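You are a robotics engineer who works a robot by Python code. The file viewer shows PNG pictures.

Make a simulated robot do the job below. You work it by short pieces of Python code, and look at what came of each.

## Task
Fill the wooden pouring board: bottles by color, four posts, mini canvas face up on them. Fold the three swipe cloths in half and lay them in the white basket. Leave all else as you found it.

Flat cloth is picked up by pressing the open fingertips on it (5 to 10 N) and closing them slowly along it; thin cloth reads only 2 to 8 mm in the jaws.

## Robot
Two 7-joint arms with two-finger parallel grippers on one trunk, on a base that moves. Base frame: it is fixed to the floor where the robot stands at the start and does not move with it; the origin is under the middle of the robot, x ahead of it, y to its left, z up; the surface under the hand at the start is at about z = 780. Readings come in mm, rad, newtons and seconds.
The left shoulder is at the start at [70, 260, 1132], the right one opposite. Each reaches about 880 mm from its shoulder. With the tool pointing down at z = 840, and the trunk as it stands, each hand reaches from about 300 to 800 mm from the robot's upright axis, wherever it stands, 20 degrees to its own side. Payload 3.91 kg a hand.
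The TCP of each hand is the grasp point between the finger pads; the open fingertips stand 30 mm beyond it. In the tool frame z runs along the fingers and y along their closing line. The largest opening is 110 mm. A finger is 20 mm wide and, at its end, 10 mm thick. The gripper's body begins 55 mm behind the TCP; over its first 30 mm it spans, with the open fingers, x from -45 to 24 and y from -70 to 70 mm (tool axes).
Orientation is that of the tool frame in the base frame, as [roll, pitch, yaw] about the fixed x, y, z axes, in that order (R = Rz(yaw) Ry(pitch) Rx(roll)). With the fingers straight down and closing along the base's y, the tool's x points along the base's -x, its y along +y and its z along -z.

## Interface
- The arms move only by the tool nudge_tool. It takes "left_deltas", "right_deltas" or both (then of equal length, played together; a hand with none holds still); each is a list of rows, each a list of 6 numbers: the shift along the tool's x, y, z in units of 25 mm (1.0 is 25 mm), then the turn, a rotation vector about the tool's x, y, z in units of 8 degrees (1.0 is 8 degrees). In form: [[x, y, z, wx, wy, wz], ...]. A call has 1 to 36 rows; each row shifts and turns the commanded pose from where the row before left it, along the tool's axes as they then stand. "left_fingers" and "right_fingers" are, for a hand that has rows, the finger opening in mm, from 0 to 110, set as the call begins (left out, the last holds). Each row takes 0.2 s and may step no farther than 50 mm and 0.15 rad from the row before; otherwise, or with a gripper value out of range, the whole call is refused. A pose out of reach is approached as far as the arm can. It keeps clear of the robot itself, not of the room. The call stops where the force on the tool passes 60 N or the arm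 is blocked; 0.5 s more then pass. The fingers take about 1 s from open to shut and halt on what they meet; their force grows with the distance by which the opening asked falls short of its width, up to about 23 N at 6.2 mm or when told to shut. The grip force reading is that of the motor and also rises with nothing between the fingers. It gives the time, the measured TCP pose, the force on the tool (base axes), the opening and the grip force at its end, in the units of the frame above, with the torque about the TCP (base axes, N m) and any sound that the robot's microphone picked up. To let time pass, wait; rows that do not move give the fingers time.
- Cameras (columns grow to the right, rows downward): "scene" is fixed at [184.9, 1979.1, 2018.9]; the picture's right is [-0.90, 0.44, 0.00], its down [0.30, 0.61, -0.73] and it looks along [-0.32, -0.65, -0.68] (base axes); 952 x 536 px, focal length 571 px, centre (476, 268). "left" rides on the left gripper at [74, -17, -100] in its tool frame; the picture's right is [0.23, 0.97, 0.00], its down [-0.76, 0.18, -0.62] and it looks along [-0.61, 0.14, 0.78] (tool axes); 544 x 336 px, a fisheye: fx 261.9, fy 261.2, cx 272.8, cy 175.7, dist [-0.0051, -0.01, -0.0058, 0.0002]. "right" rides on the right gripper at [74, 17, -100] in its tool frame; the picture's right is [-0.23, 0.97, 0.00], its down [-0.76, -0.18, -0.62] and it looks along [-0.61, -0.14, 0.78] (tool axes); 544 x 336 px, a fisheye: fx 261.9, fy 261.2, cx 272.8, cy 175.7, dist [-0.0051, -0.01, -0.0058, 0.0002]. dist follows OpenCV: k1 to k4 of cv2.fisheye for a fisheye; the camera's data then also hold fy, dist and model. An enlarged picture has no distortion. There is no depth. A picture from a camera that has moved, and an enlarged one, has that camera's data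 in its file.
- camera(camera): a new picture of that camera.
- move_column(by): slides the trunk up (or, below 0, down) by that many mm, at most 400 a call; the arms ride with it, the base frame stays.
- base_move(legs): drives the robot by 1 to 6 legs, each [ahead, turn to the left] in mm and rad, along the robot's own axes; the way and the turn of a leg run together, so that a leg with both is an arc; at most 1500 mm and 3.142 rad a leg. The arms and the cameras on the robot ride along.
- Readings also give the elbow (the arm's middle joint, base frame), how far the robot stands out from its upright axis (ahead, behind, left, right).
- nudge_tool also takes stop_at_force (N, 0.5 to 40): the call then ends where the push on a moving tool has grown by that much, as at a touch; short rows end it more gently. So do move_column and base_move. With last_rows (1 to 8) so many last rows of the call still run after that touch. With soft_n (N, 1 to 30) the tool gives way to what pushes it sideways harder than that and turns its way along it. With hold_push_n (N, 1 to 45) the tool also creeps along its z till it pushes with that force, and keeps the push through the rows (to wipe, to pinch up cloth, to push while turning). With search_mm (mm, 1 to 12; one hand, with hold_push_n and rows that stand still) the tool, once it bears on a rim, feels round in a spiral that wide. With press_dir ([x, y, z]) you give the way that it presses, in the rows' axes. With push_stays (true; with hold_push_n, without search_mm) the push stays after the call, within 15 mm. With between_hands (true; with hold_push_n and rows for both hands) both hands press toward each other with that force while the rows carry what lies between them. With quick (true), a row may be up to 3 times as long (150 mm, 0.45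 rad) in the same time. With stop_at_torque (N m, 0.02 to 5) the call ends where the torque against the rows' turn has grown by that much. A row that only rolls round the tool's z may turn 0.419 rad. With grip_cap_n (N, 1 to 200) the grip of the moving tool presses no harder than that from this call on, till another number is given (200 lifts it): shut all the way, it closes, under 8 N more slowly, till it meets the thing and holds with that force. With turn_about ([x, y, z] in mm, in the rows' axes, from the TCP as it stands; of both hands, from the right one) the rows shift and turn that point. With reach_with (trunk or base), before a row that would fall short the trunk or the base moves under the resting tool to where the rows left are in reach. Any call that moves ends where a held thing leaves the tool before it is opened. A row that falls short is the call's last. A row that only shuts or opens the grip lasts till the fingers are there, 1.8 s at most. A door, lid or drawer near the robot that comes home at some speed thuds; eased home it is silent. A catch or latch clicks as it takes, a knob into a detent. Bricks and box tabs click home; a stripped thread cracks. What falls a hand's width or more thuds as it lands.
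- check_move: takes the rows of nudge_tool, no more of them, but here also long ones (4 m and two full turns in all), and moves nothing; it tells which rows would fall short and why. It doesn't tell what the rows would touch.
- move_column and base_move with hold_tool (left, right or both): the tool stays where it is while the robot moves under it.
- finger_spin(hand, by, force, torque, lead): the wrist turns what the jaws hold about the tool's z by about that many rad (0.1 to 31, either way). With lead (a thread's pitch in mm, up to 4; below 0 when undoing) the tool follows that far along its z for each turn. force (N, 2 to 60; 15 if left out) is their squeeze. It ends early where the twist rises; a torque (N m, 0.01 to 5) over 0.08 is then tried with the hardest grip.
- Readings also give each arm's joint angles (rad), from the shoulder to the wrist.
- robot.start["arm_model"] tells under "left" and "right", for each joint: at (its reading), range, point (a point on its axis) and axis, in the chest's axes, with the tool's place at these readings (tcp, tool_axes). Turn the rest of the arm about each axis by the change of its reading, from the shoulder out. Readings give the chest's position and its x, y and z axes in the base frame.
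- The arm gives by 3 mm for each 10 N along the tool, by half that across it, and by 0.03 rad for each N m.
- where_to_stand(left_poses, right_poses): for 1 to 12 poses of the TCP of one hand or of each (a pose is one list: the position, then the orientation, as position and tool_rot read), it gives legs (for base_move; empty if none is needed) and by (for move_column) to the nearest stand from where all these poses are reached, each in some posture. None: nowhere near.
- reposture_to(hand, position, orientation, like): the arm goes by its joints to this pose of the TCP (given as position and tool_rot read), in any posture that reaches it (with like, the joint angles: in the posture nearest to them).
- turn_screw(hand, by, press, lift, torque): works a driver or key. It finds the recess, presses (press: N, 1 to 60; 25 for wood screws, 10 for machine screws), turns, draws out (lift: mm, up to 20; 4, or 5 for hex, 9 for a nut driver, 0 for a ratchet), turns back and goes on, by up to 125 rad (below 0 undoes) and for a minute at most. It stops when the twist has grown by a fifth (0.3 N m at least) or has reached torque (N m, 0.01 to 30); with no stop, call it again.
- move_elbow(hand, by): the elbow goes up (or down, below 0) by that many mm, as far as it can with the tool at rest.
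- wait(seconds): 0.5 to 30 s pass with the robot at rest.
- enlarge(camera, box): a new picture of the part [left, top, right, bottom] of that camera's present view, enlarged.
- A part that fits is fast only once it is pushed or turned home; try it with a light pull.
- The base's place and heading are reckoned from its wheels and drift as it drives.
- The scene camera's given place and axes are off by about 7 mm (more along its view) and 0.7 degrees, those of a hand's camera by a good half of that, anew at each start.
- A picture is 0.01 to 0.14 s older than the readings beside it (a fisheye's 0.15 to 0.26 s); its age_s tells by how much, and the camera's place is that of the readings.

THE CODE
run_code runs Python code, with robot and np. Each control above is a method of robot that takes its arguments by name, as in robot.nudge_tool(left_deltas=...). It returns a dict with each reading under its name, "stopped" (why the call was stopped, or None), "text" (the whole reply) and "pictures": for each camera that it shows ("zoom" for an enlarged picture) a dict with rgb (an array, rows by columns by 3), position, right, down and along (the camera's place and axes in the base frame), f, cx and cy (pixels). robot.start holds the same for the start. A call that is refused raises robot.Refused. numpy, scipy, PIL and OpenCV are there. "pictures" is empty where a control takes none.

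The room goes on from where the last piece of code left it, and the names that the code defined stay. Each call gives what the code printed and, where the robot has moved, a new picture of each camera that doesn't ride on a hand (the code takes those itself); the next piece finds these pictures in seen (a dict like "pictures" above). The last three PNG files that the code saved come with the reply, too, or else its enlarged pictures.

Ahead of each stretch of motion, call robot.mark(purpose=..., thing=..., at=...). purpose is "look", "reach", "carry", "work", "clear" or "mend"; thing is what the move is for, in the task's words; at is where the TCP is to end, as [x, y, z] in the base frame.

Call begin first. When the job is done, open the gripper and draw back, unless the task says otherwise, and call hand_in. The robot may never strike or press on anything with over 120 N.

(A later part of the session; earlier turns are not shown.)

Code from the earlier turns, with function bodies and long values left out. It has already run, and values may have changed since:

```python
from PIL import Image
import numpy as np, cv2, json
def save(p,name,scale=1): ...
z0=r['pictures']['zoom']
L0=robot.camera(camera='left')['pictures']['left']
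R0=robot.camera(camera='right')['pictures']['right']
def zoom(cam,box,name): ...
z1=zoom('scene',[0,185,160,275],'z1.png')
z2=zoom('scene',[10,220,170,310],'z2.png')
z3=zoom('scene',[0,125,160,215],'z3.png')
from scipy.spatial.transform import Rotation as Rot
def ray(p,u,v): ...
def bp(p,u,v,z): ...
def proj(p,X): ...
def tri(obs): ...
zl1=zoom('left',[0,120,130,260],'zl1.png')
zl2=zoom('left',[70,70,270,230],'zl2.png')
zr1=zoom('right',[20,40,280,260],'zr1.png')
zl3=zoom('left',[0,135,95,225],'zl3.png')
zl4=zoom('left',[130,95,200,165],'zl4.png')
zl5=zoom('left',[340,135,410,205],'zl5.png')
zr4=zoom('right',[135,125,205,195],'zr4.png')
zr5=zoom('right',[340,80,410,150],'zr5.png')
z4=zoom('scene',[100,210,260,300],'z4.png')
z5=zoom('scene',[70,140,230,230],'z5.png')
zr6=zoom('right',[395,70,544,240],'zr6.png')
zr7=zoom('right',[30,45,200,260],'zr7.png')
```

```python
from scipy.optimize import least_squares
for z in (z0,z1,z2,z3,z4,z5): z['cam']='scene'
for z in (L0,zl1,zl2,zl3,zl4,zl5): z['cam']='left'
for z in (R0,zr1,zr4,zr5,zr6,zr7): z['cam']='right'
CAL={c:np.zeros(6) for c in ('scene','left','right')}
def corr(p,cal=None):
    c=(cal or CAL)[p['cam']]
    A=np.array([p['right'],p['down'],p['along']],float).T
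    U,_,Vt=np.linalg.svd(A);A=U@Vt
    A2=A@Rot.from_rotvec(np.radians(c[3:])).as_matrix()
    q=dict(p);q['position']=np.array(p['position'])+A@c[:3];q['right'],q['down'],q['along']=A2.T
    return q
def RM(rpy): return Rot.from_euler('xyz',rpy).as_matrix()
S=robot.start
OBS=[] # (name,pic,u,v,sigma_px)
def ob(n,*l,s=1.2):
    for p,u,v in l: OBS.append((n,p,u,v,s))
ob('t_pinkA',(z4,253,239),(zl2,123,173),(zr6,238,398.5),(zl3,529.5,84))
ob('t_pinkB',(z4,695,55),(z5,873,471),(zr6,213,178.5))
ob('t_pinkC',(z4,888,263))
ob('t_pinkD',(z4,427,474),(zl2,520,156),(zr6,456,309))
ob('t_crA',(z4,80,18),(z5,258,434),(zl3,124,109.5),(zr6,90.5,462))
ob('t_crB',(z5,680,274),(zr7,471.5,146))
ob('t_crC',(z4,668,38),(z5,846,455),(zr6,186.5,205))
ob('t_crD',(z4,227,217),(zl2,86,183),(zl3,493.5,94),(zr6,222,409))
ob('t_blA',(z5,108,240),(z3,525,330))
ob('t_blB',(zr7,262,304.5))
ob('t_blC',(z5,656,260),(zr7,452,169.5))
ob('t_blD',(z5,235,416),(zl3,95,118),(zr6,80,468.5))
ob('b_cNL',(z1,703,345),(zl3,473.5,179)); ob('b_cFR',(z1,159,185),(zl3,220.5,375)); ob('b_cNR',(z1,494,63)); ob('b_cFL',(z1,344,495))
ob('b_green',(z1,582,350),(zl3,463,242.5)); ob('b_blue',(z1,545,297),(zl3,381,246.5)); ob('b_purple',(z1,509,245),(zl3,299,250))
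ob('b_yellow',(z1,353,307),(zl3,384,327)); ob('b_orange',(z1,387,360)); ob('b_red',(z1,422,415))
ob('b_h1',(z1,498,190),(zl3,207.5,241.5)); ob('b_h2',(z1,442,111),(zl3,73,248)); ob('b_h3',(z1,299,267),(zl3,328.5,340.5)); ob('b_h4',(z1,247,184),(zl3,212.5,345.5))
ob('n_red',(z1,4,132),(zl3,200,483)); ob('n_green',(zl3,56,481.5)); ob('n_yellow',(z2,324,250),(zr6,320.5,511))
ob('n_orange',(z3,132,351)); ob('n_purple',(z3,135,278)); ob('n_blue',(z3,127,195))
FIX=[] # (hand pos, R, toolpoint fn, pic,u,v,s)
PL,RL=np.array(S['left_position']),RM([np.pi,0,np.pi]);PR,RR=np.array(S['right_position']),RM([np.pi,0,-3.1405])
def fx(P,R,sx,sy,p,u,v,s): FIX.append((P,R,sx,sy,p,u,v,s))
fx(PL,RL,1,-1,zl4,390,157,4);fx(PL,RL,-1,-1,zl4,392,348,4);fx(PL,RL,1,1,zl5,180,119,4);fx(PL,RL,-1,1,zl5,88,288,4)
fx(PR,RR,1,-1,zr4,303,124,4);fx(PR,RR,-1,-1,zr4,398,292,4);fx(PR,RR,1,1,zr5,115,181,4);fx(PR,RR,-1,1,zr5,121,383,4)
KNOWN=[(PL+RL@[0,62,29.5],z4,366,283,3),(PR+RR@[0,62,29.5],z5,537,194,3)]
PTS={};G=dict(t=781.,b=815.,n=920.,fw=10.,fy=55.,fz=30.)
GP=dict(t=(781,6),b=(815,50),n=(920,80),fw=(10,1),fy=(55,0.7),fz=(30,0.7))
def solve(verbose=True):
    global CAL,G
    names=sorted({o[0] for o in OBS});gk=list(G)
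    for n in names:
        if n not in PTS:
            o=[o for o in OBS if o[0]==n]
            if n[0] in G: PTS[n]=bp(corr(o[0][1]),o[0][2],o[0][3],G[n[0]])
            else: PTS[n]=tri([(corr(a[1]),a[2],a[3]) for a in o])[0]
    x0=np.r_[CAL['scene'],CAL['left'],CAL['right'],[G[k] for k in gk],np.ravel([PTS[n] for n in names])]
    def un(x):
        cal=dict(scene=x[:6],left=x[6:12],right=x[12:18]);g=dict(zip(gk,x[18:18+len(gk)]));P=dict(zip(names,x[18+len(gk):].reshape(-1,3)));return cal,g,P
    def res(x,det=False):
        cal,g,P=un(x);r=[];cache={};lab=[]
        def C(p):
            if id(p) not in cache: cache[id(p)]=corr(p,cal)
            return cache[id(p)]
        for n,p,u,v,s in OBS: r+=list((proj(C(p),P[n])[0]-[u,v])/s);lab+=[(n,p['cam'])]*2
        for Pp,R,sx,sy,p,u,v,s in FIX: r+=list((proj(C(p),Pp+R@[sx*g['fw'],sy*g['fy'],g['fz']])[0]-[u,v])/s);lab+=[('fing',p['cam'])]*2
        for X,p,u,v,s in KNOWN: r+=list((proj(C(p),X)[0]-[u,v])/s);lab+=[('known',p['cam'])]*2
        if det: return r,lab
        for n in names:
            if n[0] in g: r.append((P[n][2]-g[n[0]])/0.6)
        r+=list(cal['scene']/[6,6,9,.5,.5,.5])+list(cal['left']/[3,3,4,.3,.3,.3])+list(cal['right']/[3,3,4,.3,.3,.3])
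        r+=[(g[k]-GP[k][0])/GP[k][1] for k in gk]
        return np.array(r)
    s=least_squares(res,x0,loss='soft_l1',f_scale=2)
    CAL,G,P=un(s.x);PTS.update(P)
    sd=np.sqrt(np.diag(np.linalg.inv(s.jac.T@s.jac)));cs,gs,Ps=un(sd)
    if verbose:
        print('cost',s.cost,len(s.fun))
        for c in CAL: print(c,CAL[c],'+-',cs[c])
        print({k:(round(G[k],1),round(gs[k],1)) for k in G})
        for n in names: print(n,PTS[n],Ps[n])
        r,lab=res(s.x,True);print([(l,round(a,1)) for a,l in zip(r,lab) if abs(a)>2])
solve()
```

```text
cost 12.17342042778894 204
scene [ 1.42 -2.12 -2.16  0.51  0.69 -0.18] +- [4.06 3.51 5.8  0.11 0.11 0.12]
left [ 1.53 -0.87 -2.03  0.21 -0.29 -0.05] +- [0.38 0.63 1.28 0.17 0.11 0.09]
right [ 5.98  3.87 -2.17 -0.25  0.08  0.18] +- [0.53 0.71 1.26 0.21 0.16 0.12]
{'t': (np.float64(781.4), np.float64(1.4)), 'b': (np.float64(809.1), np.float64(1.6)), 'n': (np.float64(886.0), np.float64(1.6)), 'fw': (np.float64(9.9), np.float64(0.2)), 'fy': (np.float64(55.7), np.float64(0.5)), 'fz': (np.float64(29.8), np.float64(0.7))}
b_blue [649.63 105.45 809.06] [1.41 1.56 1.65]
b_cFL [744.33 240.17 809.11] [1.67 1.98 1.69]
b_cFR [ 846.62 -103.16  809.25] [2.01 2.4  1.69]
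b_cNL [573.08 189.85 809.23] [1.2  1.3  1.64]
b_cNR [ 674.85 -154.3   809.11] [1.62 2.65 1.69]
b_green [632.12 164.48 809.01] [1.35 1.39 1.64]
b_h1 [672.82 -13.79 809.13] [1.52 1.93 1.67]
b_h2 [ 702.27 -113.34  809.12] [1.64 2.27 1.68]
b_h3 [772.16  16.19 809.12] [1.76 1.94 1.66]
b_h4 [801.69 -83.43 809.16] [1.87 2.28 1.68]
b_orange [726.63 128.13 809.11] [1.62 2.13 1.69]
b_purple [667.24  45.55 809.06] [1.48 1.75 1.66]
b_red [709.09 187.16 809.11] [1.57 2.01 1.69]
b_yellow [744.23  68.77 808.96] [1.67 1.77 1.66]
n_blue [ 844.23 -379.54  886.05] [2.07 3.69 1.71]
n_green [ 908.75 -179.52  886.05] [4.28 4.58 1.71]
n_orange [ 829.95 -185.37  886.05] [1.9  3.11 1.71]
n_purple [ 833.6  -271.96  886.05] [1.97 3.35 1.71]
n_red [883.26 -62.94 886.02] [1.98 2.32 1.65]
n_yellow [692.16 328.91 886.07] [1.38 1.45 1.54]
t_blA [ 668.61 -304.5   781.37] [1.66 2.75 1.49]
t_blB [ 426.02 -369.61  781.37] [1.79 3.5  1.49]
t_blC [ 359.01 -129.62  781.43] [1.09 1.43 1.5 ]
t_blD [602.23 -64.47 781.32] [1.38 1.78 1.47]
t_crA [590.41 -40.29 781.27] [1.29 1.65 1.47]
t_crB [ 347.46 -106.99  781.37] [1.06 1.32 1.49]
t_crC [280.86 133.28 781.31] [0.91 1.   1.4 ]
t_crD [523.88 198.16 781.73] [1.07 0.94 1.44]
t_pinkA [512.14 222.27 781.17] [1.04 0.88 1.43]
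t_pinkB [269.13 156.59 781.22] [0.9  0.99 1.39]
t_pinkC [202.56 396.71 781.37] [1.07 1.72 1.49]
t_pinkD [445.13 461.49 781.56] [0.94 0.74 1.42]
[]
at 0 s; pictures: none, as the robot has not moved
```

```python
def B(p,u,v,z): return bp(corr(p),u,v,z)
def dist_px(p,X,a,b):
    q=corr(p);d=(np.array(X)-q['position'])@q['along'];return np.hypot(a[0]-b[0],a[1]-b[1])*d/p['f']
ZT=780.3
# edge points of holes
def holefit(p,c,rad,z,thr=None):
    q=corr(p);im=cv2.GaussianBlur(np.asarray(p['rgb']).astype(np.float32),(0,0),0.6).max(2)
    from scipy.ndimage import map_coordinates
    pts=[]
    rs=np.linspace(rad-5,rad+3.5,60)
    for a in np.linspace(0,2*np.pi,72,endpoint=False):
        X=np.c_[c[0]+rs*np.cos(a),c[1]+rs*np.sin(a),np.full(60,z)];uv=proj(q,X)
        g=np.gradient(map_coordinates(im,[uv[:,1],uv[:,0]],order=1));i=np.argmax(g);pts.append(X[i,:2])
    pts=np.array(pts)
    s=least_squares(lambda x:np.linalg.norm(pts-x[:2],axis=1)-x[2],[c[0],c[1],rad],loss='cauchy',f_scale=.3)
    return s.x,np.median(abs(s.fun))
for n in ['green','blue','purple','yellow','orange','red']: print(n,holefit(z1,PTS['b_'+n],18,G['b']),holefit(zl3,PTS['b_'+n],18,G['b']))
for n in ['h1','h2','h3','h4']: print(n,holefit(z1,PTS['b_'+n],11.5,G['b']),holefit(zl3,PTS['b_'+n],11.5,G['b']))
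print('bottle bases', B(z2,421,398,ZT),B(z1,105,275,ZT),B(z1,224,134,ZT),B(z3,226,414,ZT),B(z3,214,329,ZT))
print('bottle dia',dist_px(z2,[692,329,790],(382,408),(455,381)))
for n,p,b,t in [('pA',z2,(200,304),(146,226)),('pB',z2,(505,297),(458,221)),('pC',z3,(321,358),(279,286)),('pD',z3,(521,400),(482,327))]:
    X=B(p,*b,ZT); 
    zs=np.arange(800,880,.5);e=[np.linalg.norm(proj(corr(p),[X[0],X[1],z])[0]-t) for z in zs];print(n,X,zs[np.argmin(e)],min(e))
print('post dia',dist_px(z2,[800,240,830],(122,234),(170,218)))
print('canvas',tri([(corr(z2),735,171),(corr(zl2),161,241),(corr(zr6),283.5,414)]),tri([(corr(z2),828,288),(corr(zl2),372,231),(corr(zr6),400,371)]),tri([(corr(z2),571,403),(corr(zl2),421,387),(corr(zr6),379.5,440.5)]),tri([(corr(z2),486,275),(corr(zr6),287,467)]))
```

```text
green (array([632.23, 164.72,  18.42]), np.float64(0.11002853255337364)) (array([631.92, 165.3 ,  18.34]), np.float64(0.14020736600632056))
blue (array([649.86, 105.41,  18.4 ]), np.float64(0.1335956350366434)) (array([649.7 , 105.88,  18.35]), np.float64(0.16120436285276973))
purple (array([667.48,  46.03,  18.39]), np.float64(0.12629190323584716)) (array([667.35,  46.36,  18.28]), np.float64(0.13691068561503528))
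yellow (array([744.02,  69.07,  18.44]), np.float64(0.12295019200764656)) (array([744.04,  69.07,  18.44]), np.float64(0.20715716070538726))
orange (array([726.42, 128.41,  18.4 ]), np.float64(0.1365398602796919)) (array([726.28, 128.72,  18.41]), np.float64(0.4306712594659743))
red (array([708.8 , 187.66,  18.4 ]), np.float64(0.11920041071567233)) (array([708.72, 183.69,  16.36]), np.float64(1.2688641010819213))
h1 (array([672.79, -13.82,  11.92]), np.float64(0.16082430836497164)) (array([672.6 , -13.7 ,  11.93]), np.float64(0.16872484482404104))
h2 (array([ 702.37, -113.35,   11.93]), np.float64(0.1448244319592904)) (array([ 702.44, -113.55,   11.98]), np.float64(0.16117751072417974))
h3 (array([772.31,  16.  ,  12.04]), np.float64(0.14232700571304413)) (array([772.18,  16.06,  11.96]), np.float64(0.2539523025061703))
h4 (array([801.9 , -83.45,  11.99]), np.float64(0.12341536929474817)) (array([802.  , -83.81,  11.93]), np.float64(0.28682681742360305))
bottle bases [692.75 324.81 780.3 ] [884.45 -70.18 780.3 ] [ 830.88 -193.82  780.3 ] [ 833.85 -283.59  780.3 ] [ 845.37 -392.67  780.3 ]
bottle dia 39.91700626097582
pA [797.06 194.53 780.3 ] 836.0 0.530877185726252
pB [653.21 258.91 780.3 ] 834.5 1.0949576165919164
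pC [ 783.66 -326.7   780.3 ] 834.0 0.40091973135196973
pD [ 671.57 -221.43  780.3 ] 834.0 0.7774175161903376
post dia 25.86875130143455
canvas (array([526.14, 264.65, 824.16]), [0.8, 1.3, 1.1]) (array([489.9 , 386.18, 825.68]), [1.7, 1.8, 0.5]) (array([607.9 , 422.86, 827.09]), [0.5, 0.5, 0.9]) (array([642.55, 302.25, 826.58]), [1.7, 1.7])
at 0 s; pictures: none, as the robot has not moved
```

```python
eu=PTS['t_crA']-PTS['t_crB'];eu[2]=0;eu/=np.linalg.norm(eu);ev=np.array([-eu[1],eu[0],0]);print('table dir',np.degrees(np.arctan2(eu[1],eu[0])))
def T(X): return np.array([X@eu,X@ev,X[2]])
for h in (830,840,850,860):
    print(h,T(B(z3,300,190,h)),T(B(z3,375,291,h)),T(B(zr7,220,357,h)),T(B(zr7,135.5,416,h)))
print('bottom',T(B(z3,405,345,ZT)),T(B(zr7,250,331,ZT)))
print('table',T(B(zr7,139.5,372,ZT)),T(B(z4,937,255,ZT)),T(B(zr6,397,465,ZT)),T(B(zl3,40,419,ZT)))
for n in PTS: print(n,T(PTS[n]))
def overlay(p,items,name,scale=1):
    im=np.ascontiguousarray(np.asarray(p['rgb']).astype(np.uint8));im=cv2.resize(im,None,fx=scale,fy=scale,interpolation=cv2.INTER_CUBIC);q=corr(p)
    for X in items:
        uv=(proj(q,X)+.5)*scale-.5
        cv2.polylines(im,[np.round(uv*16).astype(np.int32)],False,(0,255,255),1,cv2.LINE_AA,4)
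    Image.fromarray(im).save(name)
def circ(c,r,z): a=np.linspace(0,2*np.pi,49);return np.c_[c[0]+r*np.cos(a),c[1]+r*np.sin(a),np.full(49,z)]
def bottle(c,z0=ZT): return [circ(c,17.3,z0),circ(c,17.3,z0+72),circ(c,11,z0+82),circ(c,11,z0+92),circ(c,2,z0+110)]
BOT=dict(yellow=[692.5,325],red=[884.3,-69],orange=[830.7,-192],purple=[833.8,-282],blue=[845.3,-391],green=[912,-184])
overlay(z2,bottle(BOT['yellow'])+[circ([797,194.5],11,ZT),circ([797,194.5],11,ZT+55)],'o1.png',2)
overlay(zl3,sum([bottle(b) for b in BOT.values()],[]),'o2.png',2)
overlay(z3,sum([bottle(b) for b in BOT.values()],[]),'o3.png',2)
```

```text
table dir 15.351126879914133
830 [ 629.75 -644.65  830.  ] [ 626.05 -485.3   830.  ] [ 327.05 -493.48  830.  ] [ 329.07 -654.6   830.  ]
840 [ 630.35 -623.63  840.  ] [ 626.69 -465.62  840.  ] [ 326.51 -476.64  840.  ] [ 328.44 -631.59  840.  ]
850 [ 630.95 -602.62  850.  ] [ 627.32 -445.94  850.  ] [ 325.96 -459.79  850.  ] [ 327.82 -608.58  850.  ]
860 [ 631.55 -581.6   860.  ] [ 627.95 -426.26  860.  ] [ 325.42 -442.95  860.  ] [ 327.2  -585.57  860.  ]
bottom [ 625.74 -503.66  780.3 ] [ 325.41 -513.52  780.3 ]
table [ 299.47 -677.69  780.3 ] [276.81 339.14 780.3 ] [865.52 349.21 780.3 ] [ 889.86 -662.73  780.3 ]
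b_blue [654.37 -70.29 809.06]
b_cFL [781.35  34.55 809.11]
b_cFR [ 789.11 -323.61  809.25]
b_cNL [602.89  31.36 809.23]
b_cNR [ 609.92 -327.45  809.11]
b_green [653.11  -8.73 809.01]
b_h1 [ 645.16 -191.42  809.13]
b_h2 [ 647.21 -295.21  809.12]
b_h3 [ 748.89 -188.81  809.12]
b_h4 [ 751.   -292.69  809.16]
b_orange [734.62 -68.81 809.11]
b_purple [ 655.49 -132.72  809.06]
b_red [733.34  -7.24 809.11]
b_yellow [ 735.88 -130.71  808.96]
n_blue [ 713.63 -589.5   886.05]
n_green [ 828.8  -413.69  886.05]
n_orange [ 751.26 -398.47  886.05]
n_purple [ 731.86 -482.94  886.05]
n_red [ 835.08 -294.52  886.02]
n_yellow [754.54 133.94 886.07]
t_blA [ 564.15 -470.64  781.37]
t_blB [ 312.98 -469.21  781.37]
t_blC [ 311.88 -220.04  781.43]
t_blD [ 563.67 -221.6   781.32]
t_crA [ 558.68 -195.16  781.27]
t_crB [ 306.74 -195.16  781.37]
t_crC [306.12  54.18 781.31]
t_crD [557.65  52.4  781.73]
t_pinkA [552.71  78.76 781.17]
t_pinkB [300.98  79.75 781.22]
t_pinkC [300.35 328.93 781.37]
t_pinkD [551.42 327.18 781.56]
at 0 s; pictures: o1.png, o2.png, o3.png
```

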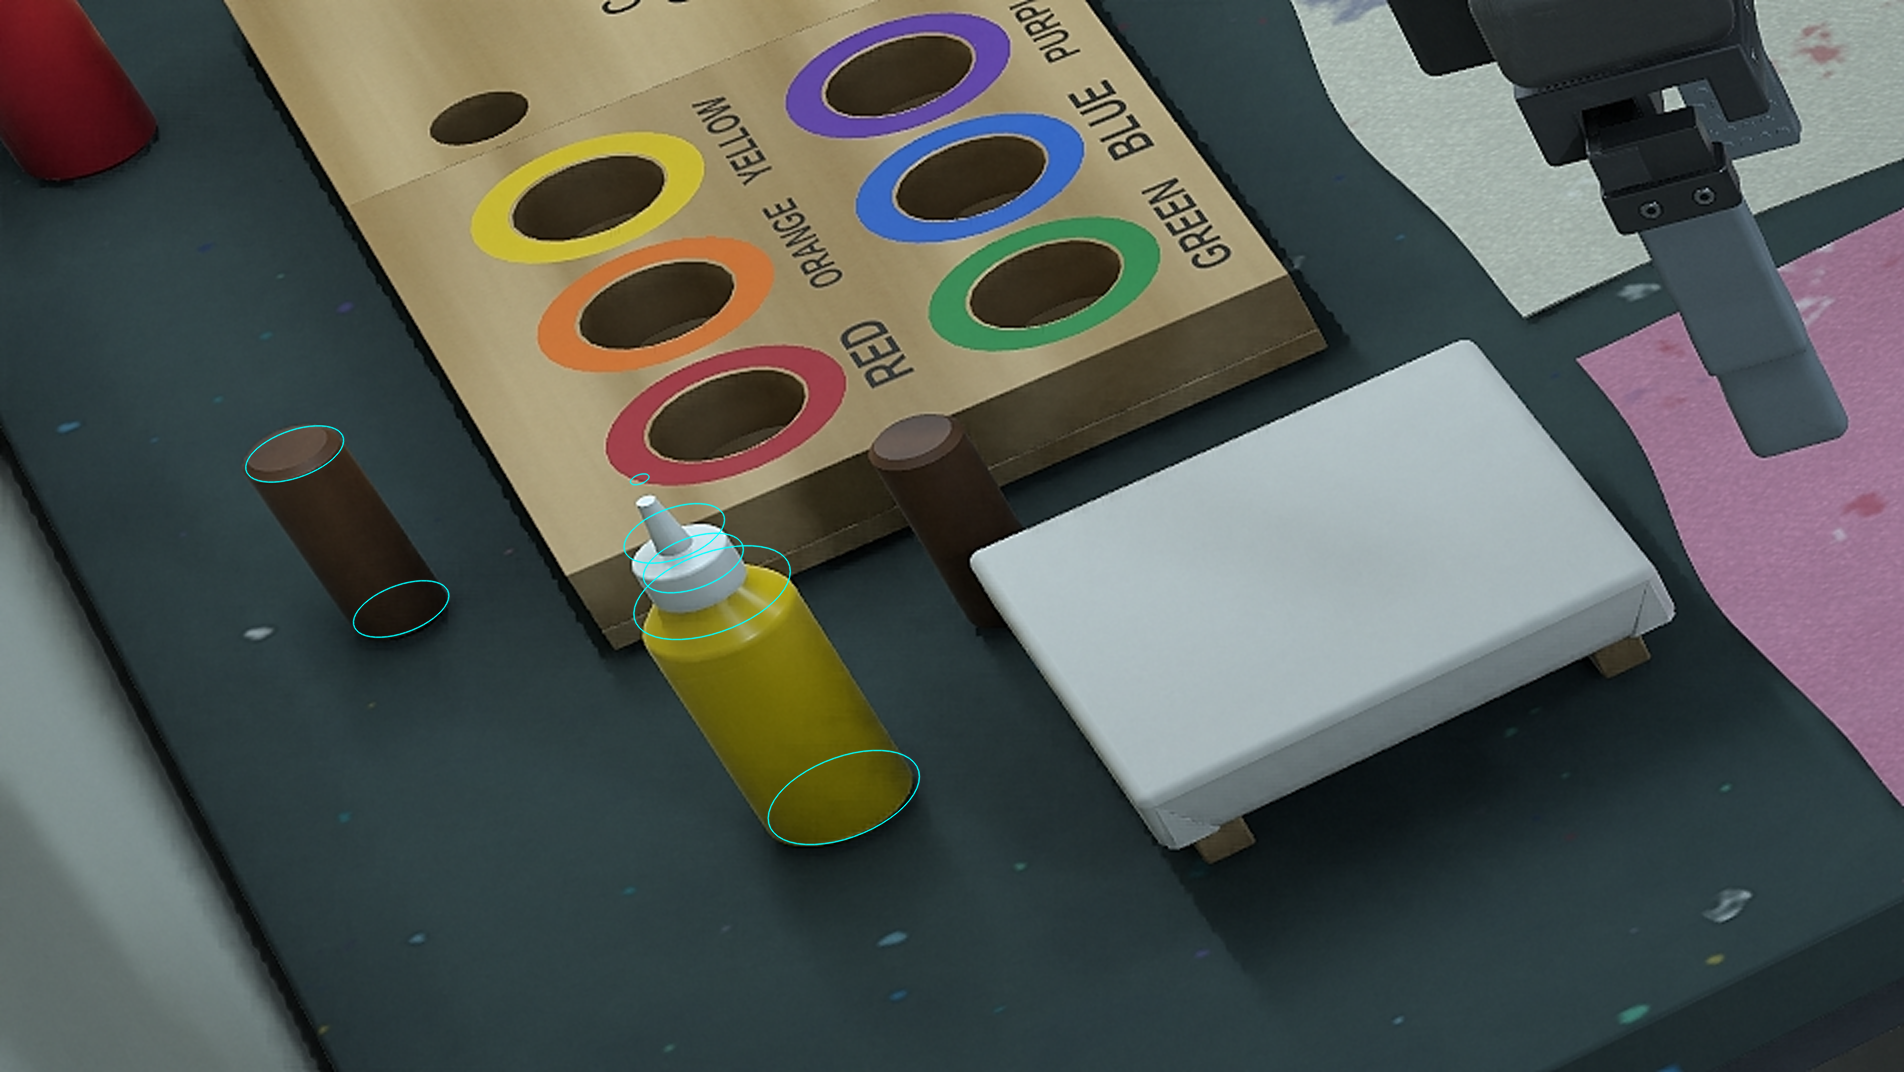

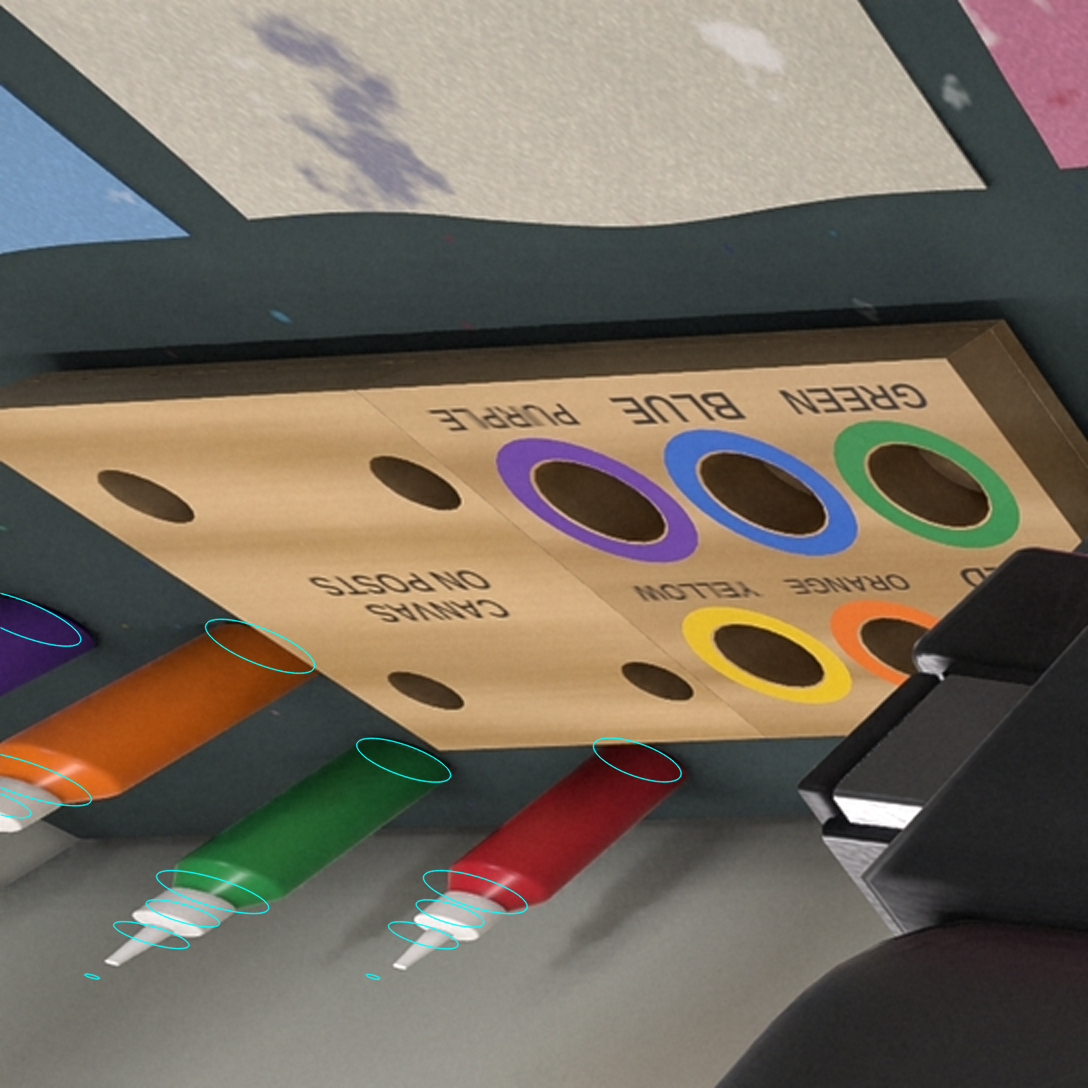

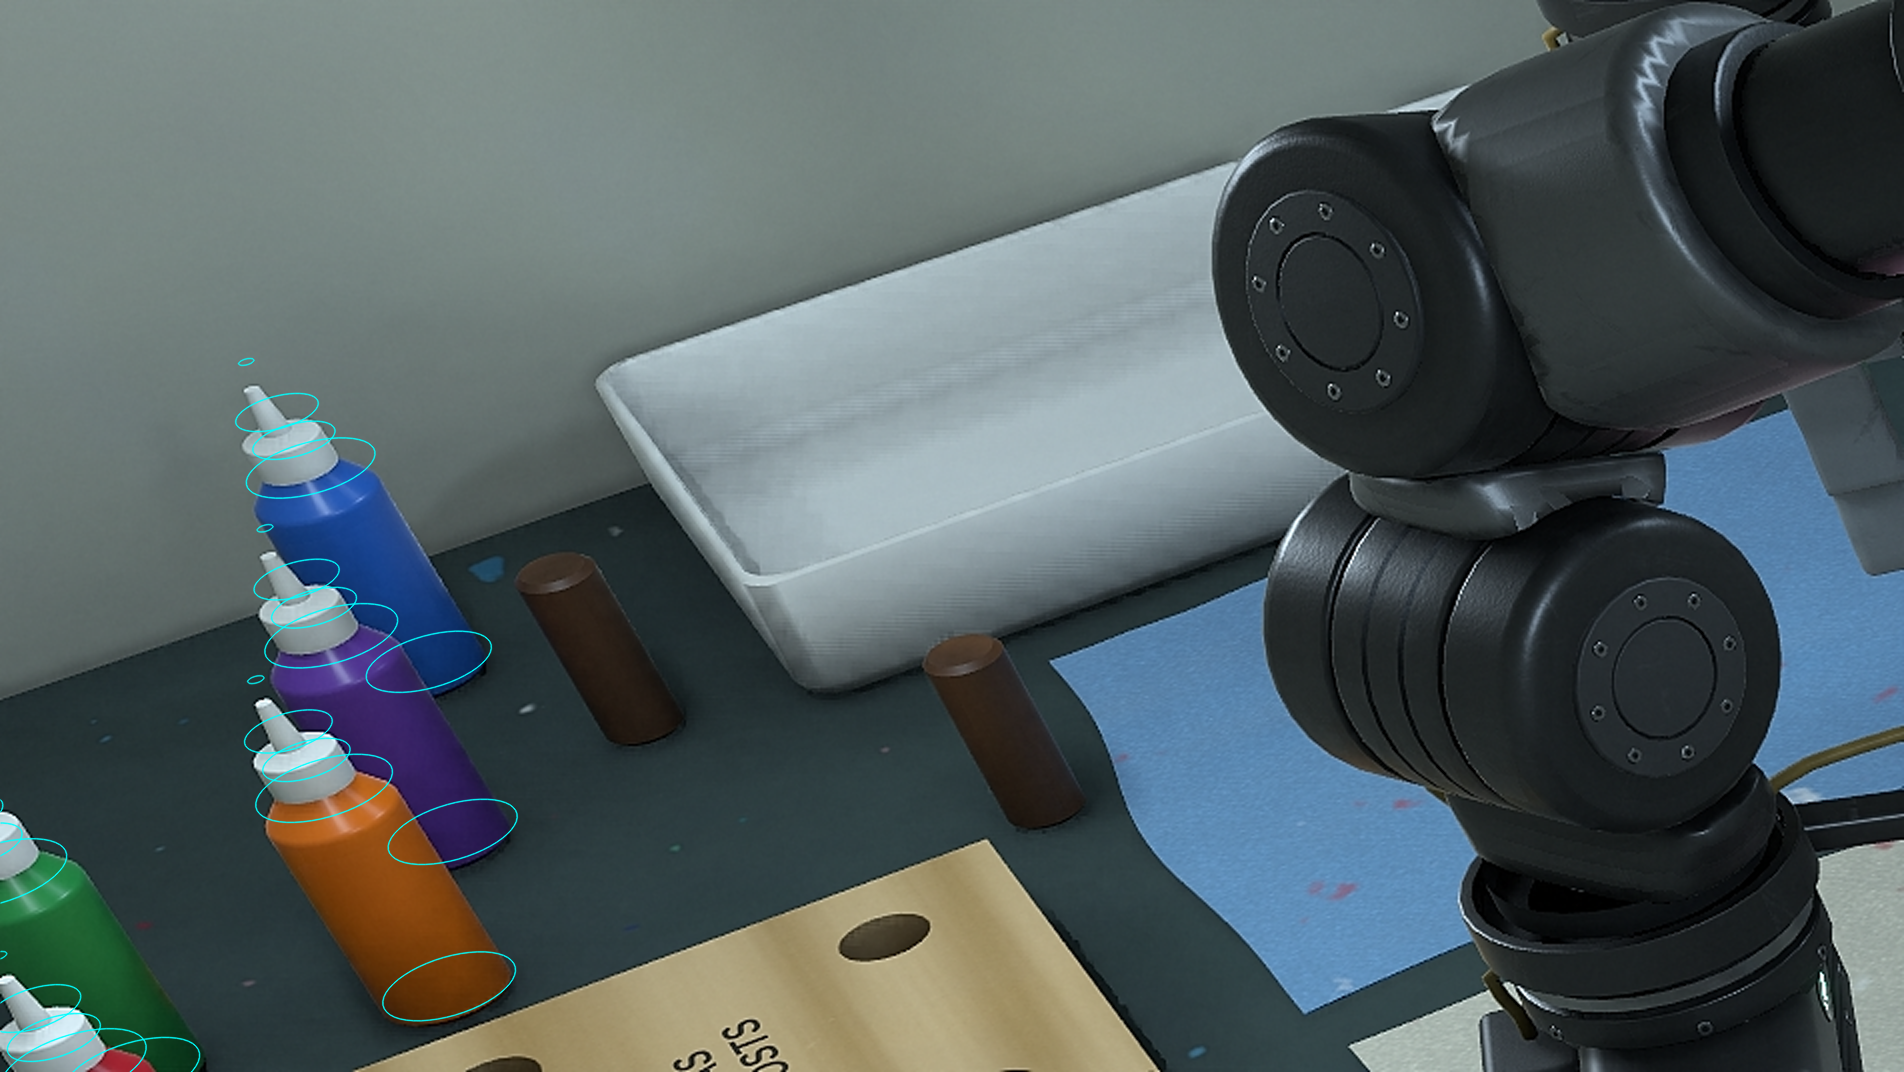

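```python
print('skirting foot',T(B(zr7,414.5,146,0)),T(B(zr7,290,2,0)))
sc=robot.start['pictures']['scene'];sc['cam']='scene'
o,d=ray(corr(sc),15,119)
for uu in (890,800,750,700): 
    t=(uu-o@eu)/(d@eu);print('shelf',T(o+t*d))
def W(u,v,z): return u*eu+v*ev+np.array([0,0,z])
YT=np.arctan2(eu[1],eu[0])
def pose(X,yaw): return list(map(float,X))+[np.pi,0,float(np.pi+yaw)]
rp=[pose(np.r_[PTS[n][:2],z],YT+0.5) for n in ('n_red','n_green','n_blue','b_red','b_green','b_purple') for z in (845,990)]
lp=[pose(np.r_[X[:2],z],YT-0.5) for X in (PTS['n_yellow'],PTS['b_yellow'],[797,194],PTS['b_h3'],PTS['b_h1']) for z in (845,980)]
print(robot.where_to_stand(left_poses=lp,right_poses=rp)['text'])
z6=zoom('scene',[200,200,440,400],'z6.png')
z7=zoom('scene',[0,0,330,200],'z7.png')
```

```text
skirting foot [ 222.19 -681.23    0.  ] [ -95.71 -688.68    0.  ]
shelf [  890.   15983.4   7764.61]
shelf [ 800.   9249.03 5026.25]
shelf [ 750.   5507.71 3504.94]
shelf [ 700.   1766.4  1983.63]
legs: None
by: None
at 0 s; pictures: scene, z6.png, z7.png
```

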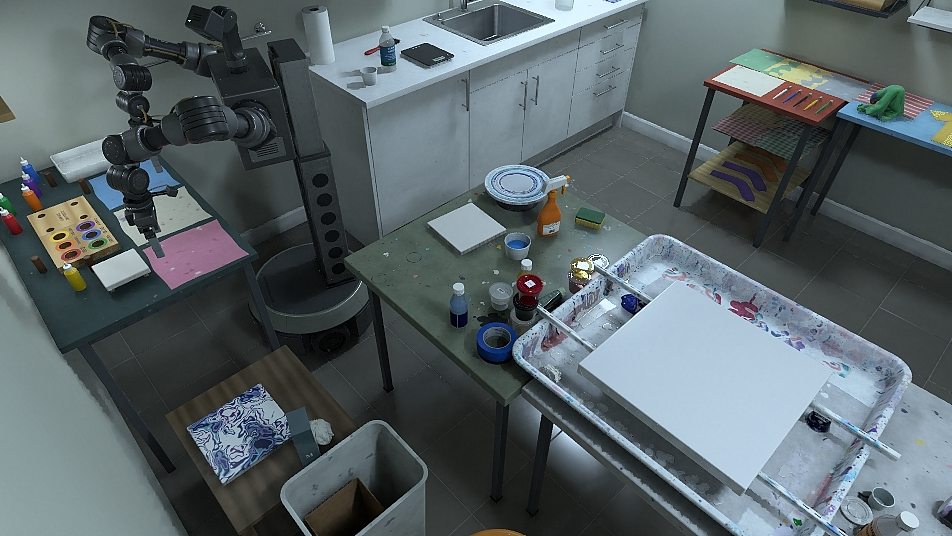

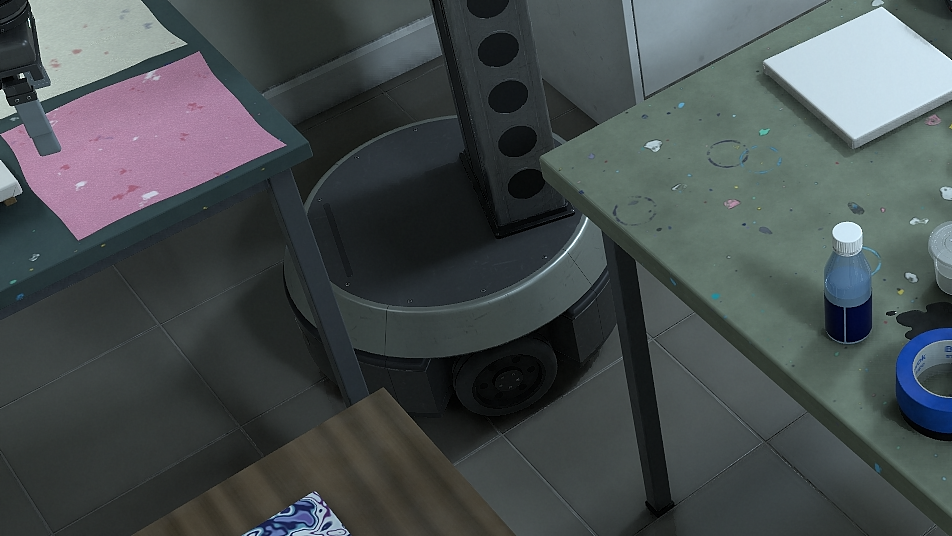

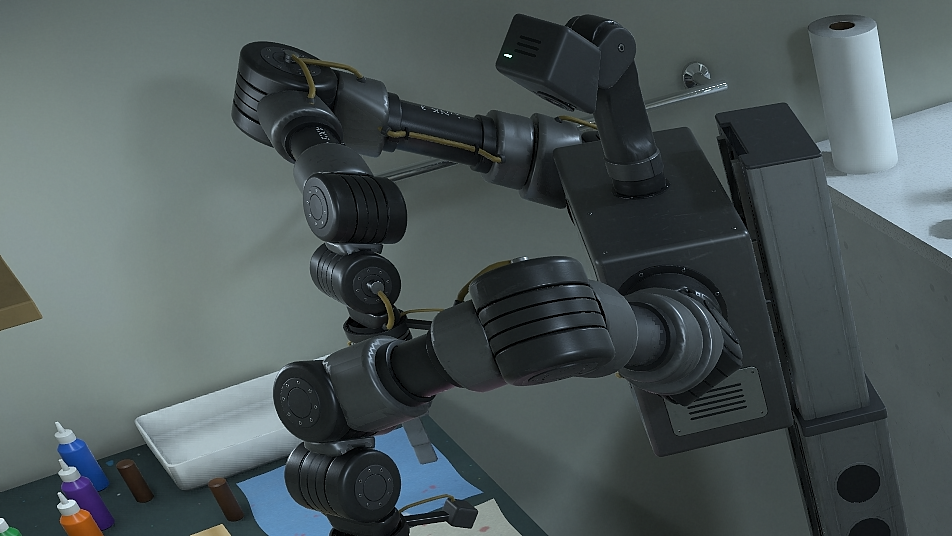

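```python
def zoom(cam,box,name=None,scale=1):
    z=robot.enlarge(camera=cam,box=box)['pictures']['zoom'];z['cam']=cam
    if name: save(z,name,scale)
    return z
z8=zoom('scene',[0,70,100,126],'z8.png')
zl8=zoom('left',[30,200,200,336],'zl8.png')
zr8=zoom('right',[350,200,520,336],'zr8.png')
for z in (z8,zl8,zr8): print({k:v for k,v in z.items() if k!='rgb'},z['rgb'].shape)
o,d=ray(corr(z7),41,318)
for vv in (600,450,300,0,-300): 
    t=(vv-o@ev)/(d@ev);print('shelf',T(o+t*d))
```

```text
{'position': array([ 184.9, 1979.1, 2018.9]), 'right': array([-0.9 ,  0.44,  0.  ]), 'down': array([ 0.3 ,  0.61, -0.73]), 'along': array([-0.32, -0.65, -0.68]), 'f': 5435.2, 'cx': 4531.5, 'cy': 1886.4, 'age_s': 0.08, 'cam': 'scene'} (536, 952, 3)
{'position': array([ 345.5,  457.2, 1093.7]), 'right': array([-0.23,  0.97, -0.  ]), 'down': array([0.76, 0.18, 0.62]), 'along': array([ 0.61,  0.14, -0.78]), 'f': 265.6, 'cx': 569.3, 'cy': -25.7, 'age_s': 0.17, 'cam': 'left'} (544, 544, 3)
{'position': array([ 312.8,   25.9, 1087.2]), 'right': array([ 0.23,  0.97, -0.  ]), 'down': array([ 0.76, -0.18,  0.62]), 'along': array([ 0.61, -0.14, -0.78]), 'f': 265.6, 'cx': -25.7, 'cy': -25.7, 'age_s': 0.2, 'cam': 'right'} (544, 544, 3)
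Traceback (most recent call last):
  File "code12", line 10, in <module>
    o,d=ray(corr(z7),41,318)
            ~~~~^^^^
  File "code8", line 8, in corr
    c=(cal or CAL)[p['cam']]
                   ~^^^^^^^
KeyError: 'cam'
at 0 s; pictures: z8.png, zl8.png, zr8.png
```

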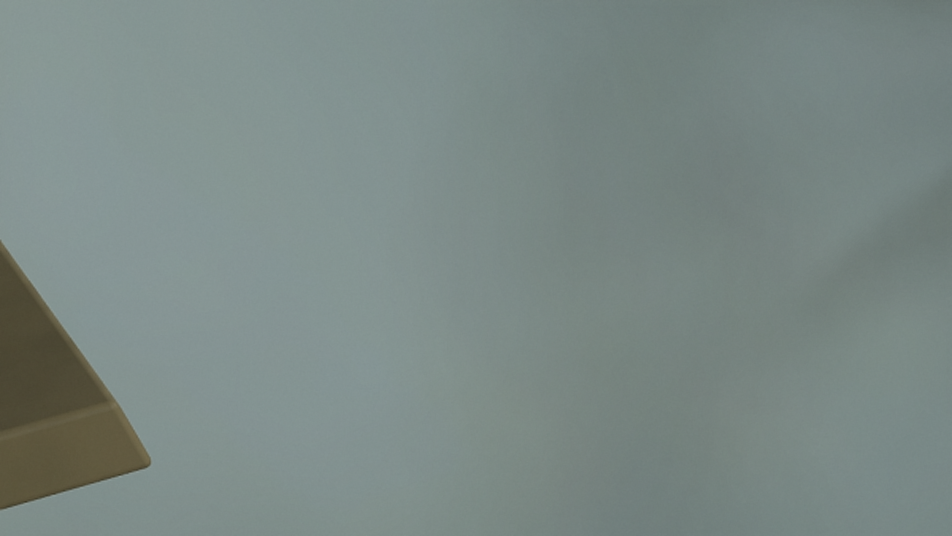

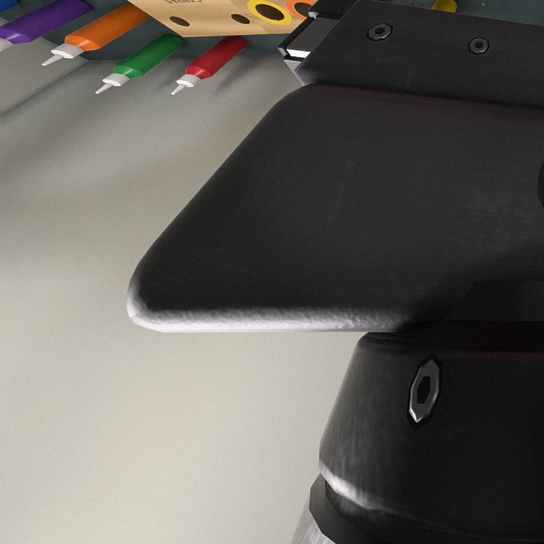

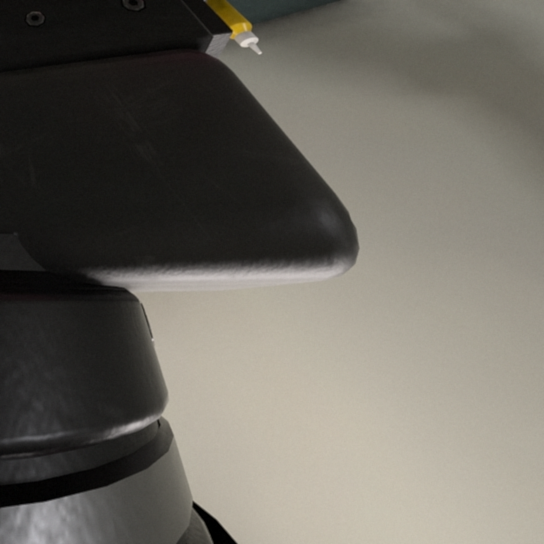

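```python
z6['cam']=z7['cam']='scene'
o,d=ray(corr(z8),151,464);o2,d2=ray(corr(z8),115,401)
for vv in (600,450,300,0,-300): 
    t=(vv-o@ev)/(d@ev);t2=(vv-o@ev)/(d2@ev);print('shelf',T(o+t*d),T(o+t2*d2))
for p,pts in ((zl8,[(0,543),(150,543),(290,543)]),(zr8,[(240,543),(400,543),(543,543)])):
    for u,v in pts:
        o,d=ray(corr(p),u,v);print(T(o+d*(690-o@eu)/(d@eu)),T(o+d*(890-o@eu)/(d@eu)))
print('rail',[T(ray(corr(z7),727,87)[0]+ray(corr(z7),727,87)[1]*(vv-ray(corr(z7),727,87)[0]@ev)/(ray(corr(z7),727,87)[1]@ev)) for vv in (-630,)],[T(ray(corr(z7),390,176)[0]+ray(corr(z7),390,176)[1]*(vv-ray(corr(z7),390,176)[0]@ev)/(ray(corr(z7),390,176)[1]@ev)) for vv in (-630,)])
print('leg foot',T(B(z6,358,400,100)),T(B(z6,282,180,740)))
print('green table corner',[T(B(z6,540,158,z)) for z in (740,780)])
AM=robot.start['arm_model']
def fk(h,q):
    m=AM[h];Rm=np.eye(3);t=np.zeros(3);P=[]
    for i in range(7):
        a=np.array(m['axis'][i]);a=a/np.linalg.norm(a);p=np.array(m['point'][i]);P.append(Rm@p+t)
        Ri=Rot.from_rotvec(a*(q[i]-m['at'][i])).as_matrix()
        t=t+Rm@(p-Ri@p);Rm=Rm@Ri
    return Rm@np.array(m['tcp'])+t,Rm@np.array(m['tool_axes']).T,np.array(P)
def ik(h,X,R,q0,w=0.5):
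    rg=np.array(AM[h]['range']);lo,hi=rg[:,0]+.03,rg[:,1]-.03
    def f(q):
        p,Rq,_=fk(h,q);return np.r_[p-X,300*Rot.from_matrix(Rq@R.T).as_rotvec(),w*(q-q0)]
    s=least_squares(f,np.clip(q0,lo+1e-3,hi-1e-3),bounds=(lo,hi));return s.x,np.linalg.norm(s.fun[:6])
def Rz(a): return Rot.from_rotvec([0,0,a]).as_matrix()
RD=np.diag([-1.,1,-1])
def test(h,stand,X,yaw,q0=None,cz=1132):
    Rb=Rz(stand[2]);Xc=Rb.T@(np.array(X)-[stand[0],stand[1],cz]);R=Rb.T@Rz(yaw)@RD
    q,e=ik(h,Xc,R,np.array(AM[h]['at']) if q0 is None else q0);P=fk(h,q)[2]
    return q,e,T(Rb@P[3]+[stand[0],stand[1],cz])
st=[*W(200,-27,0)[:2],YT]
for n in ('n_red','n_green','n_blue','b_red','b_green','b_purple'):
    for z in (845,990): print(n,z,*test('right',st,np.r_[PTS[n][:2],z],YT+0.5))
for X in (PTS['n_yellow'],PTS['b_yellow'],[797,194],PTS['b_h3'],PTS['b_h1']):
    for z in (845,990): print(X,z,*test('left',st,np.r_[X[:2],z],YT-0.5))
```

```text
shelf [ 682.88  600.   1509.61] [ 682.74  600.   1522.64]
shelf [ 680.69  450.   1448.65] [ 680.54  450.   1463.23]
shelf [ 678.51  300.   1387.69] [ 678.34  300.   1403.82]
shelf [ 674.13    0.   1265.77] [ 673.93   -0.   1284.99]
shelf [ 669.76 -300.   1143.85] [ 669.52 -300.   1166.17]
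[ 690.    110.81 1154.58] [ 890.    -91.33 1204.93]
[ 690.    173.38 1153.59] [ 890.     23.89 1203.1 ]
[ 690.    230.61 1152.68] [ 890.    129.28 1201.43]
[ 690.    -86.35 1177.08] [ 890.   -103.84 1222.56]
[ 690.    -11.15 1168.39] [ 890.     11.23 1209.26]
[ 690.     44.   1162.01] [ 890.     95.63 1199.5 ]
rail [array([-347.5 , -630.  , 1072.25])] [array([ 189.77, -630.  , 1072.12])]
leg foot [274.41 139.86 100.  ] [320.5  335.16 740.  ]
green table corner [array([ 61.1, 509.8, 740. ]), array([ 81.07, 551.95, 780.  ])]
n_red 845 [ 2.07  0.03 -2.54  2.03 -0.84 -0.16 -2.97] 228.6611731889319 [ 614.58 -282.54 1291.03]
n_red 990 [ 2.39  0.06 -2.54  2.04 -0.69  0.17 -2.97] 235.07695552963034 [ 546.1  -293.54 1392.39]
n_green 845 [ 1.98  0.23 -2.54  2.23 -1.11 -0.46 -2.97] 266.4088886459749 [ 620.83 -357.85 1258.52]
n_green 990 [ 2.12  0.48 -2.13  2.41 -1.44 -0.24 -2.97] 277.4997705232458 [ 575.78 -437.76 1299.2 ]
n_blue 845 [ 1.88  0.59 -2.54  2.48 -1.44 -0.69 -2.97] 277.54272165028567 [ 586.93 -482.63 1206.18]
n_blue 990 [ 2.14  0.55 -2.54  2.48 -1.44 -0.46 -2.97] 300.0794604776229 [ 562.65 -470.93 1289.29]
b_red 845 [ 2.16 -0.37 -2.54  1.67 -0.37  0.38 -2.97] 81.45570202390618 [ 572.31 -133.74 1302.48]
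b_red 990 [ 2.45 -0.34 -2.54  1.63 -0.21  0.71 -2.97] 63.81461384726692 [ 514.25 -144.77 1385.16]
b_green 845 [ 2.21 -0.37 -2.54  1.86 -0.29  0.29 -2.97] 40.88364229872419 [ 563.05 -133.74 1317.96]
b_green 990 [ 2.56 -0.35 -2.54  1.83 -0.11  0.64 -2.97] 20.06304559821029 [ 483.09 -139.99 1409.42]
b_purple 845 [ 2.21 -0.23 -2.54  2.13 -0.47  0.04 -2.97] 79.57586553398804 [ 577.98 -183.35 1327.92]
b_purple 990 [ 2.6  -0.17 -2.54  2.12 -0.27  0.43 -2.97] 78.8064607747696 [ 482.37 -204.98 1435.65]
[692.16 328.91 886.07] 845 [-1.12  2.54  0.89  1.97 -0.85  0.14  2.39] 110.79133365778185 [ 570.85  428.55 1255.49]
[692.16 328.91 886.07] 990 [-1.12  2.54  1.3   1.88 -1.28  0.31  2.38] 78.60066333772099 [ 568.92  423.77 1267.12]
[744.23  68.77 808.96] 845 [-1.12  2.54  1.06  2.15 -0.69  0.09  2.62] 293.43624470720874 [ 570.47  426.09 1260.23]
[744.23  68.77 808.96] 990 [-1.12  2.54  1.35  2.1  -0.91  0.24  2.7 ] 262.1177098298901 [ 568.47  423.47 1268.56]
[797, 194] 845 [-1.12  2.54  0.99  1.97 -0.73  0.13  2.45] 239.92671208596767 [ 570.72  427.13 1258.05]
[797, 194] 990 [-1.12  2.54  1.29  1.91 -1.    0.26  2.47] 209.343496999754 [ 569.08  423.9  1266.61]
[772.16  16.19 809.12] 845 [-1.12  2.54  1.08  2.15 -0.65  0.09  2.64] 341.8123208248208 [ 570.38  425.85 1260.78]
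[772.16  16.19 809.12] 990 [-1.12  2.54  1.35  2.1  -0.83  0.22  2.71] 310.7582302960123 [ 568.55  423.51 1268.32]
[672.82 -13.79 809.13] 845 [-1.12  2.54  1.12  2.3  -0.67  0.07  2.77] 327.1080319546817 [ 570.22  425.45 1261.76]
[672.82 -13.79 809.13] 990 [-1.12  2.54  1.42  2.26 -0.86  0.24  2.89] 295.22006205552185 [ 567.83  423.17 1270.36]
at 0 s; pictures: none, as the robot has not moved
```

```python
def ikbest(h,stand,X,R,cz=1132,seeds=None,free7=True):
    Rb=Rz(stand[2]);Xc=Rb.T@(np.array(X)-[stand[0],stand[1],cz]);Rc=Rb.T@R
    rg=np.array(AM[h]['range']);mid=rg.mean(1);half=(rg[:,1]-rg[:,0])/2
    best=None;sg=1 if h=='right' else -1
    for s0 in seeds or ([1.5,.4,-1.2*sg,1.2,-.8*sg,.3,0],[1.5,.4,-1.2*sg,1.2,-.8*sg,.3,2],[1.5,.4,-1.2*sg,1.2,-.8*sg,.3,-2],[1.5,.4,1.2*sg,1.2,.8*sg,.3,0]):
        def f(q):
            p,Rq,_=fk(h,q);c=((q-mid)/half)**3*3;c[6]=0
            return np.r_[p-Xc,300*Rot.from_matrix(Rq@Rc.T).as_rotvec(),c]
        lo,hi=rg[:,0].copy(),rg[:,1].copy();lo[6]=-7;hi[6]=7
        s=least_squares(f,s0,bounds=(lo,hi),max_nfev=60)
        if best is None or s.cost<best.cost: best=s
    q=best.x.copy();q[6]=(q[6]+np.pi)%(2*np.pi)-np.pi
    return q,round(np.linalg.norm(best.fun[:6]),1),T(Rb@fk(h,q)[2][3]+[stand[0],stand[1],cz])
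for h in AM:
    P=np.array(AM[h]['point']);print(h,np.linalg.norm(np.diff(P,axis=0),axis=1))
for n in ('n_red','n_green','n_blue','b_red','b_green','b_purple'):
    for z in (845,970): print(n,z,*ikbest('right',st,np.r_[PTS[n][:2],z],Rz(YT)@RD))
for X in (PTS['n_yellow'],PTS['b_yellow'],[797,194],PTS['b_h3'],PTS['b_h1']):
    for z in (845,970): print(X,z,*ikbest('left',st,np.r_[X[:2],z],Rz(YT)@RD))
```

```text
left [ 72.4  113.61 266.59 234.13  77.58  55.  ]
right [ 72.4  113.56 266.7  234.21  77.53  55.  ]
n_red 845 [ 1.77  0.36 -2.16  1.2  -1.15  0.35  2.43] 0.0 [ 629.41 -396.74 1186.03]
n_red 970 [ 2.04  0.32 -2.29  1.24 -1.18  0.6   2.45] 0.0 [ 606.28 -383.35 1279.53]
n_green 845 [ 1.77  0.55 -2.17  1.13 -1.18  0.36  2.17] 0.0 [ 602.71 -463.73 1179.65]
n_green 970 [ 2.04 -0.07  2.28  1.21  1.09  0.67 -2.71] 0.0 [ 616.86 -284.63 1286.05]
n_blue 845 [1.83 0.19 2.11 1.4  1.03 0.34 3.09] 0.0 [ 627.88 -386.27 1210.73]
n_blue 970 [2.11 0.18 2.09 1.45 1.01 0.6  3.05] 0.0 [ 592.48 -381.42 1308.73]
b_red 845 [ 1.79 -0.13 -2.05  1.36 -1.11  0.31  3.08] 0.0 [ 635.67 -209.64 1197.42]
b_red 970 [ 2.07 -0.13 -2.07  1.41 -1.08  0.58  3.13] 0.0 [ 602.4  -210.65 1298.36]
b_green 845 [ 1.82 -0.1  -2.01  1.71 -1.08  0.19 -2.92] 0.0 [ 635.21 -222.97 1212.7 ]
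b_green 970 [ 2.12 -0.07 -1.96  1.75 -1.05  0.47 -2.87] 0.0 [ 595.83 -232.97 1318.9 ]
b_purple 845 [ 1.85  0.21 -2.06  1.96 -1.07  0.09 -3.01] 0.0 [ 635.31 -341.24 1219.73]
b_purple 970 [ 2.15  0.24 -2.02  2.01 -1.07  0.38 -2.97] 0.0 [ 591.33 -349.84 1324.12]
[692.16 328.91 886.07] 845 [ 1.81  0.29 -2.1   1.61 -1.1   0.22  2.88] 0.0 [ 632.88  315.43 1206.3 ]
[692.16 328.91 886.07] 970 [ 2.1   0.27 -2.15  1.65 -1.11  0.48  2.9 ] 0.0 [ 598.51  310.51 1305.52]
[744.23  68.77 808.96] 845 [ 1.75 -0.38 -2.09  1.01 -1.14  0.45  3.02] 0.1 [ 607.77   66.36 1178.86]
[744.23  68.77 808.96] 970 [ 2.06 -0.38 -2.14  1.09 -1.08  0.74  3.1 ] 0.1 [ 578.95   67.83 1278.13]
[797, 194] 845 [ 1.73 -0.22 -2.19  0.88 -1.13  0.53  2.74] 0.1 [ 631.61  124.74 1171.37]
[797, 194] 970 [ 2.   -0.24 -2.29  0.96 -1.1   0.8   2.81] 0.1 [ 607.35  121.31 1265.34]
[772.16  16.19 809.12] 845 [ 1.61 -0.4  -1.78  0.84 -1.34  0.17  2.83] 37.0 [ 606.32   57.27 1139.38]
[772.16  16.19 809.12] 970 [ 1.96 -0.4  -1.95  0.97 -1.23  0.58  3.  ] 37.2 [ 585.65   58.66 1250.52]
[672.82 -13.79 809.13] 845 [ 1.57 -0.4  -1.65  1.16 -1.47  0.03  3.13] 13.0 [ 606.1    56.73 1129.34]
[672.82 -13.79 809.13] 970 [ 1.95 -0.4  -1.72  1.23 -1.38  0.43 -3.06] 10.9 [ 583.7    56.93 1253.12]
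at 0 s; pictures: none, as the robot has not moved
```

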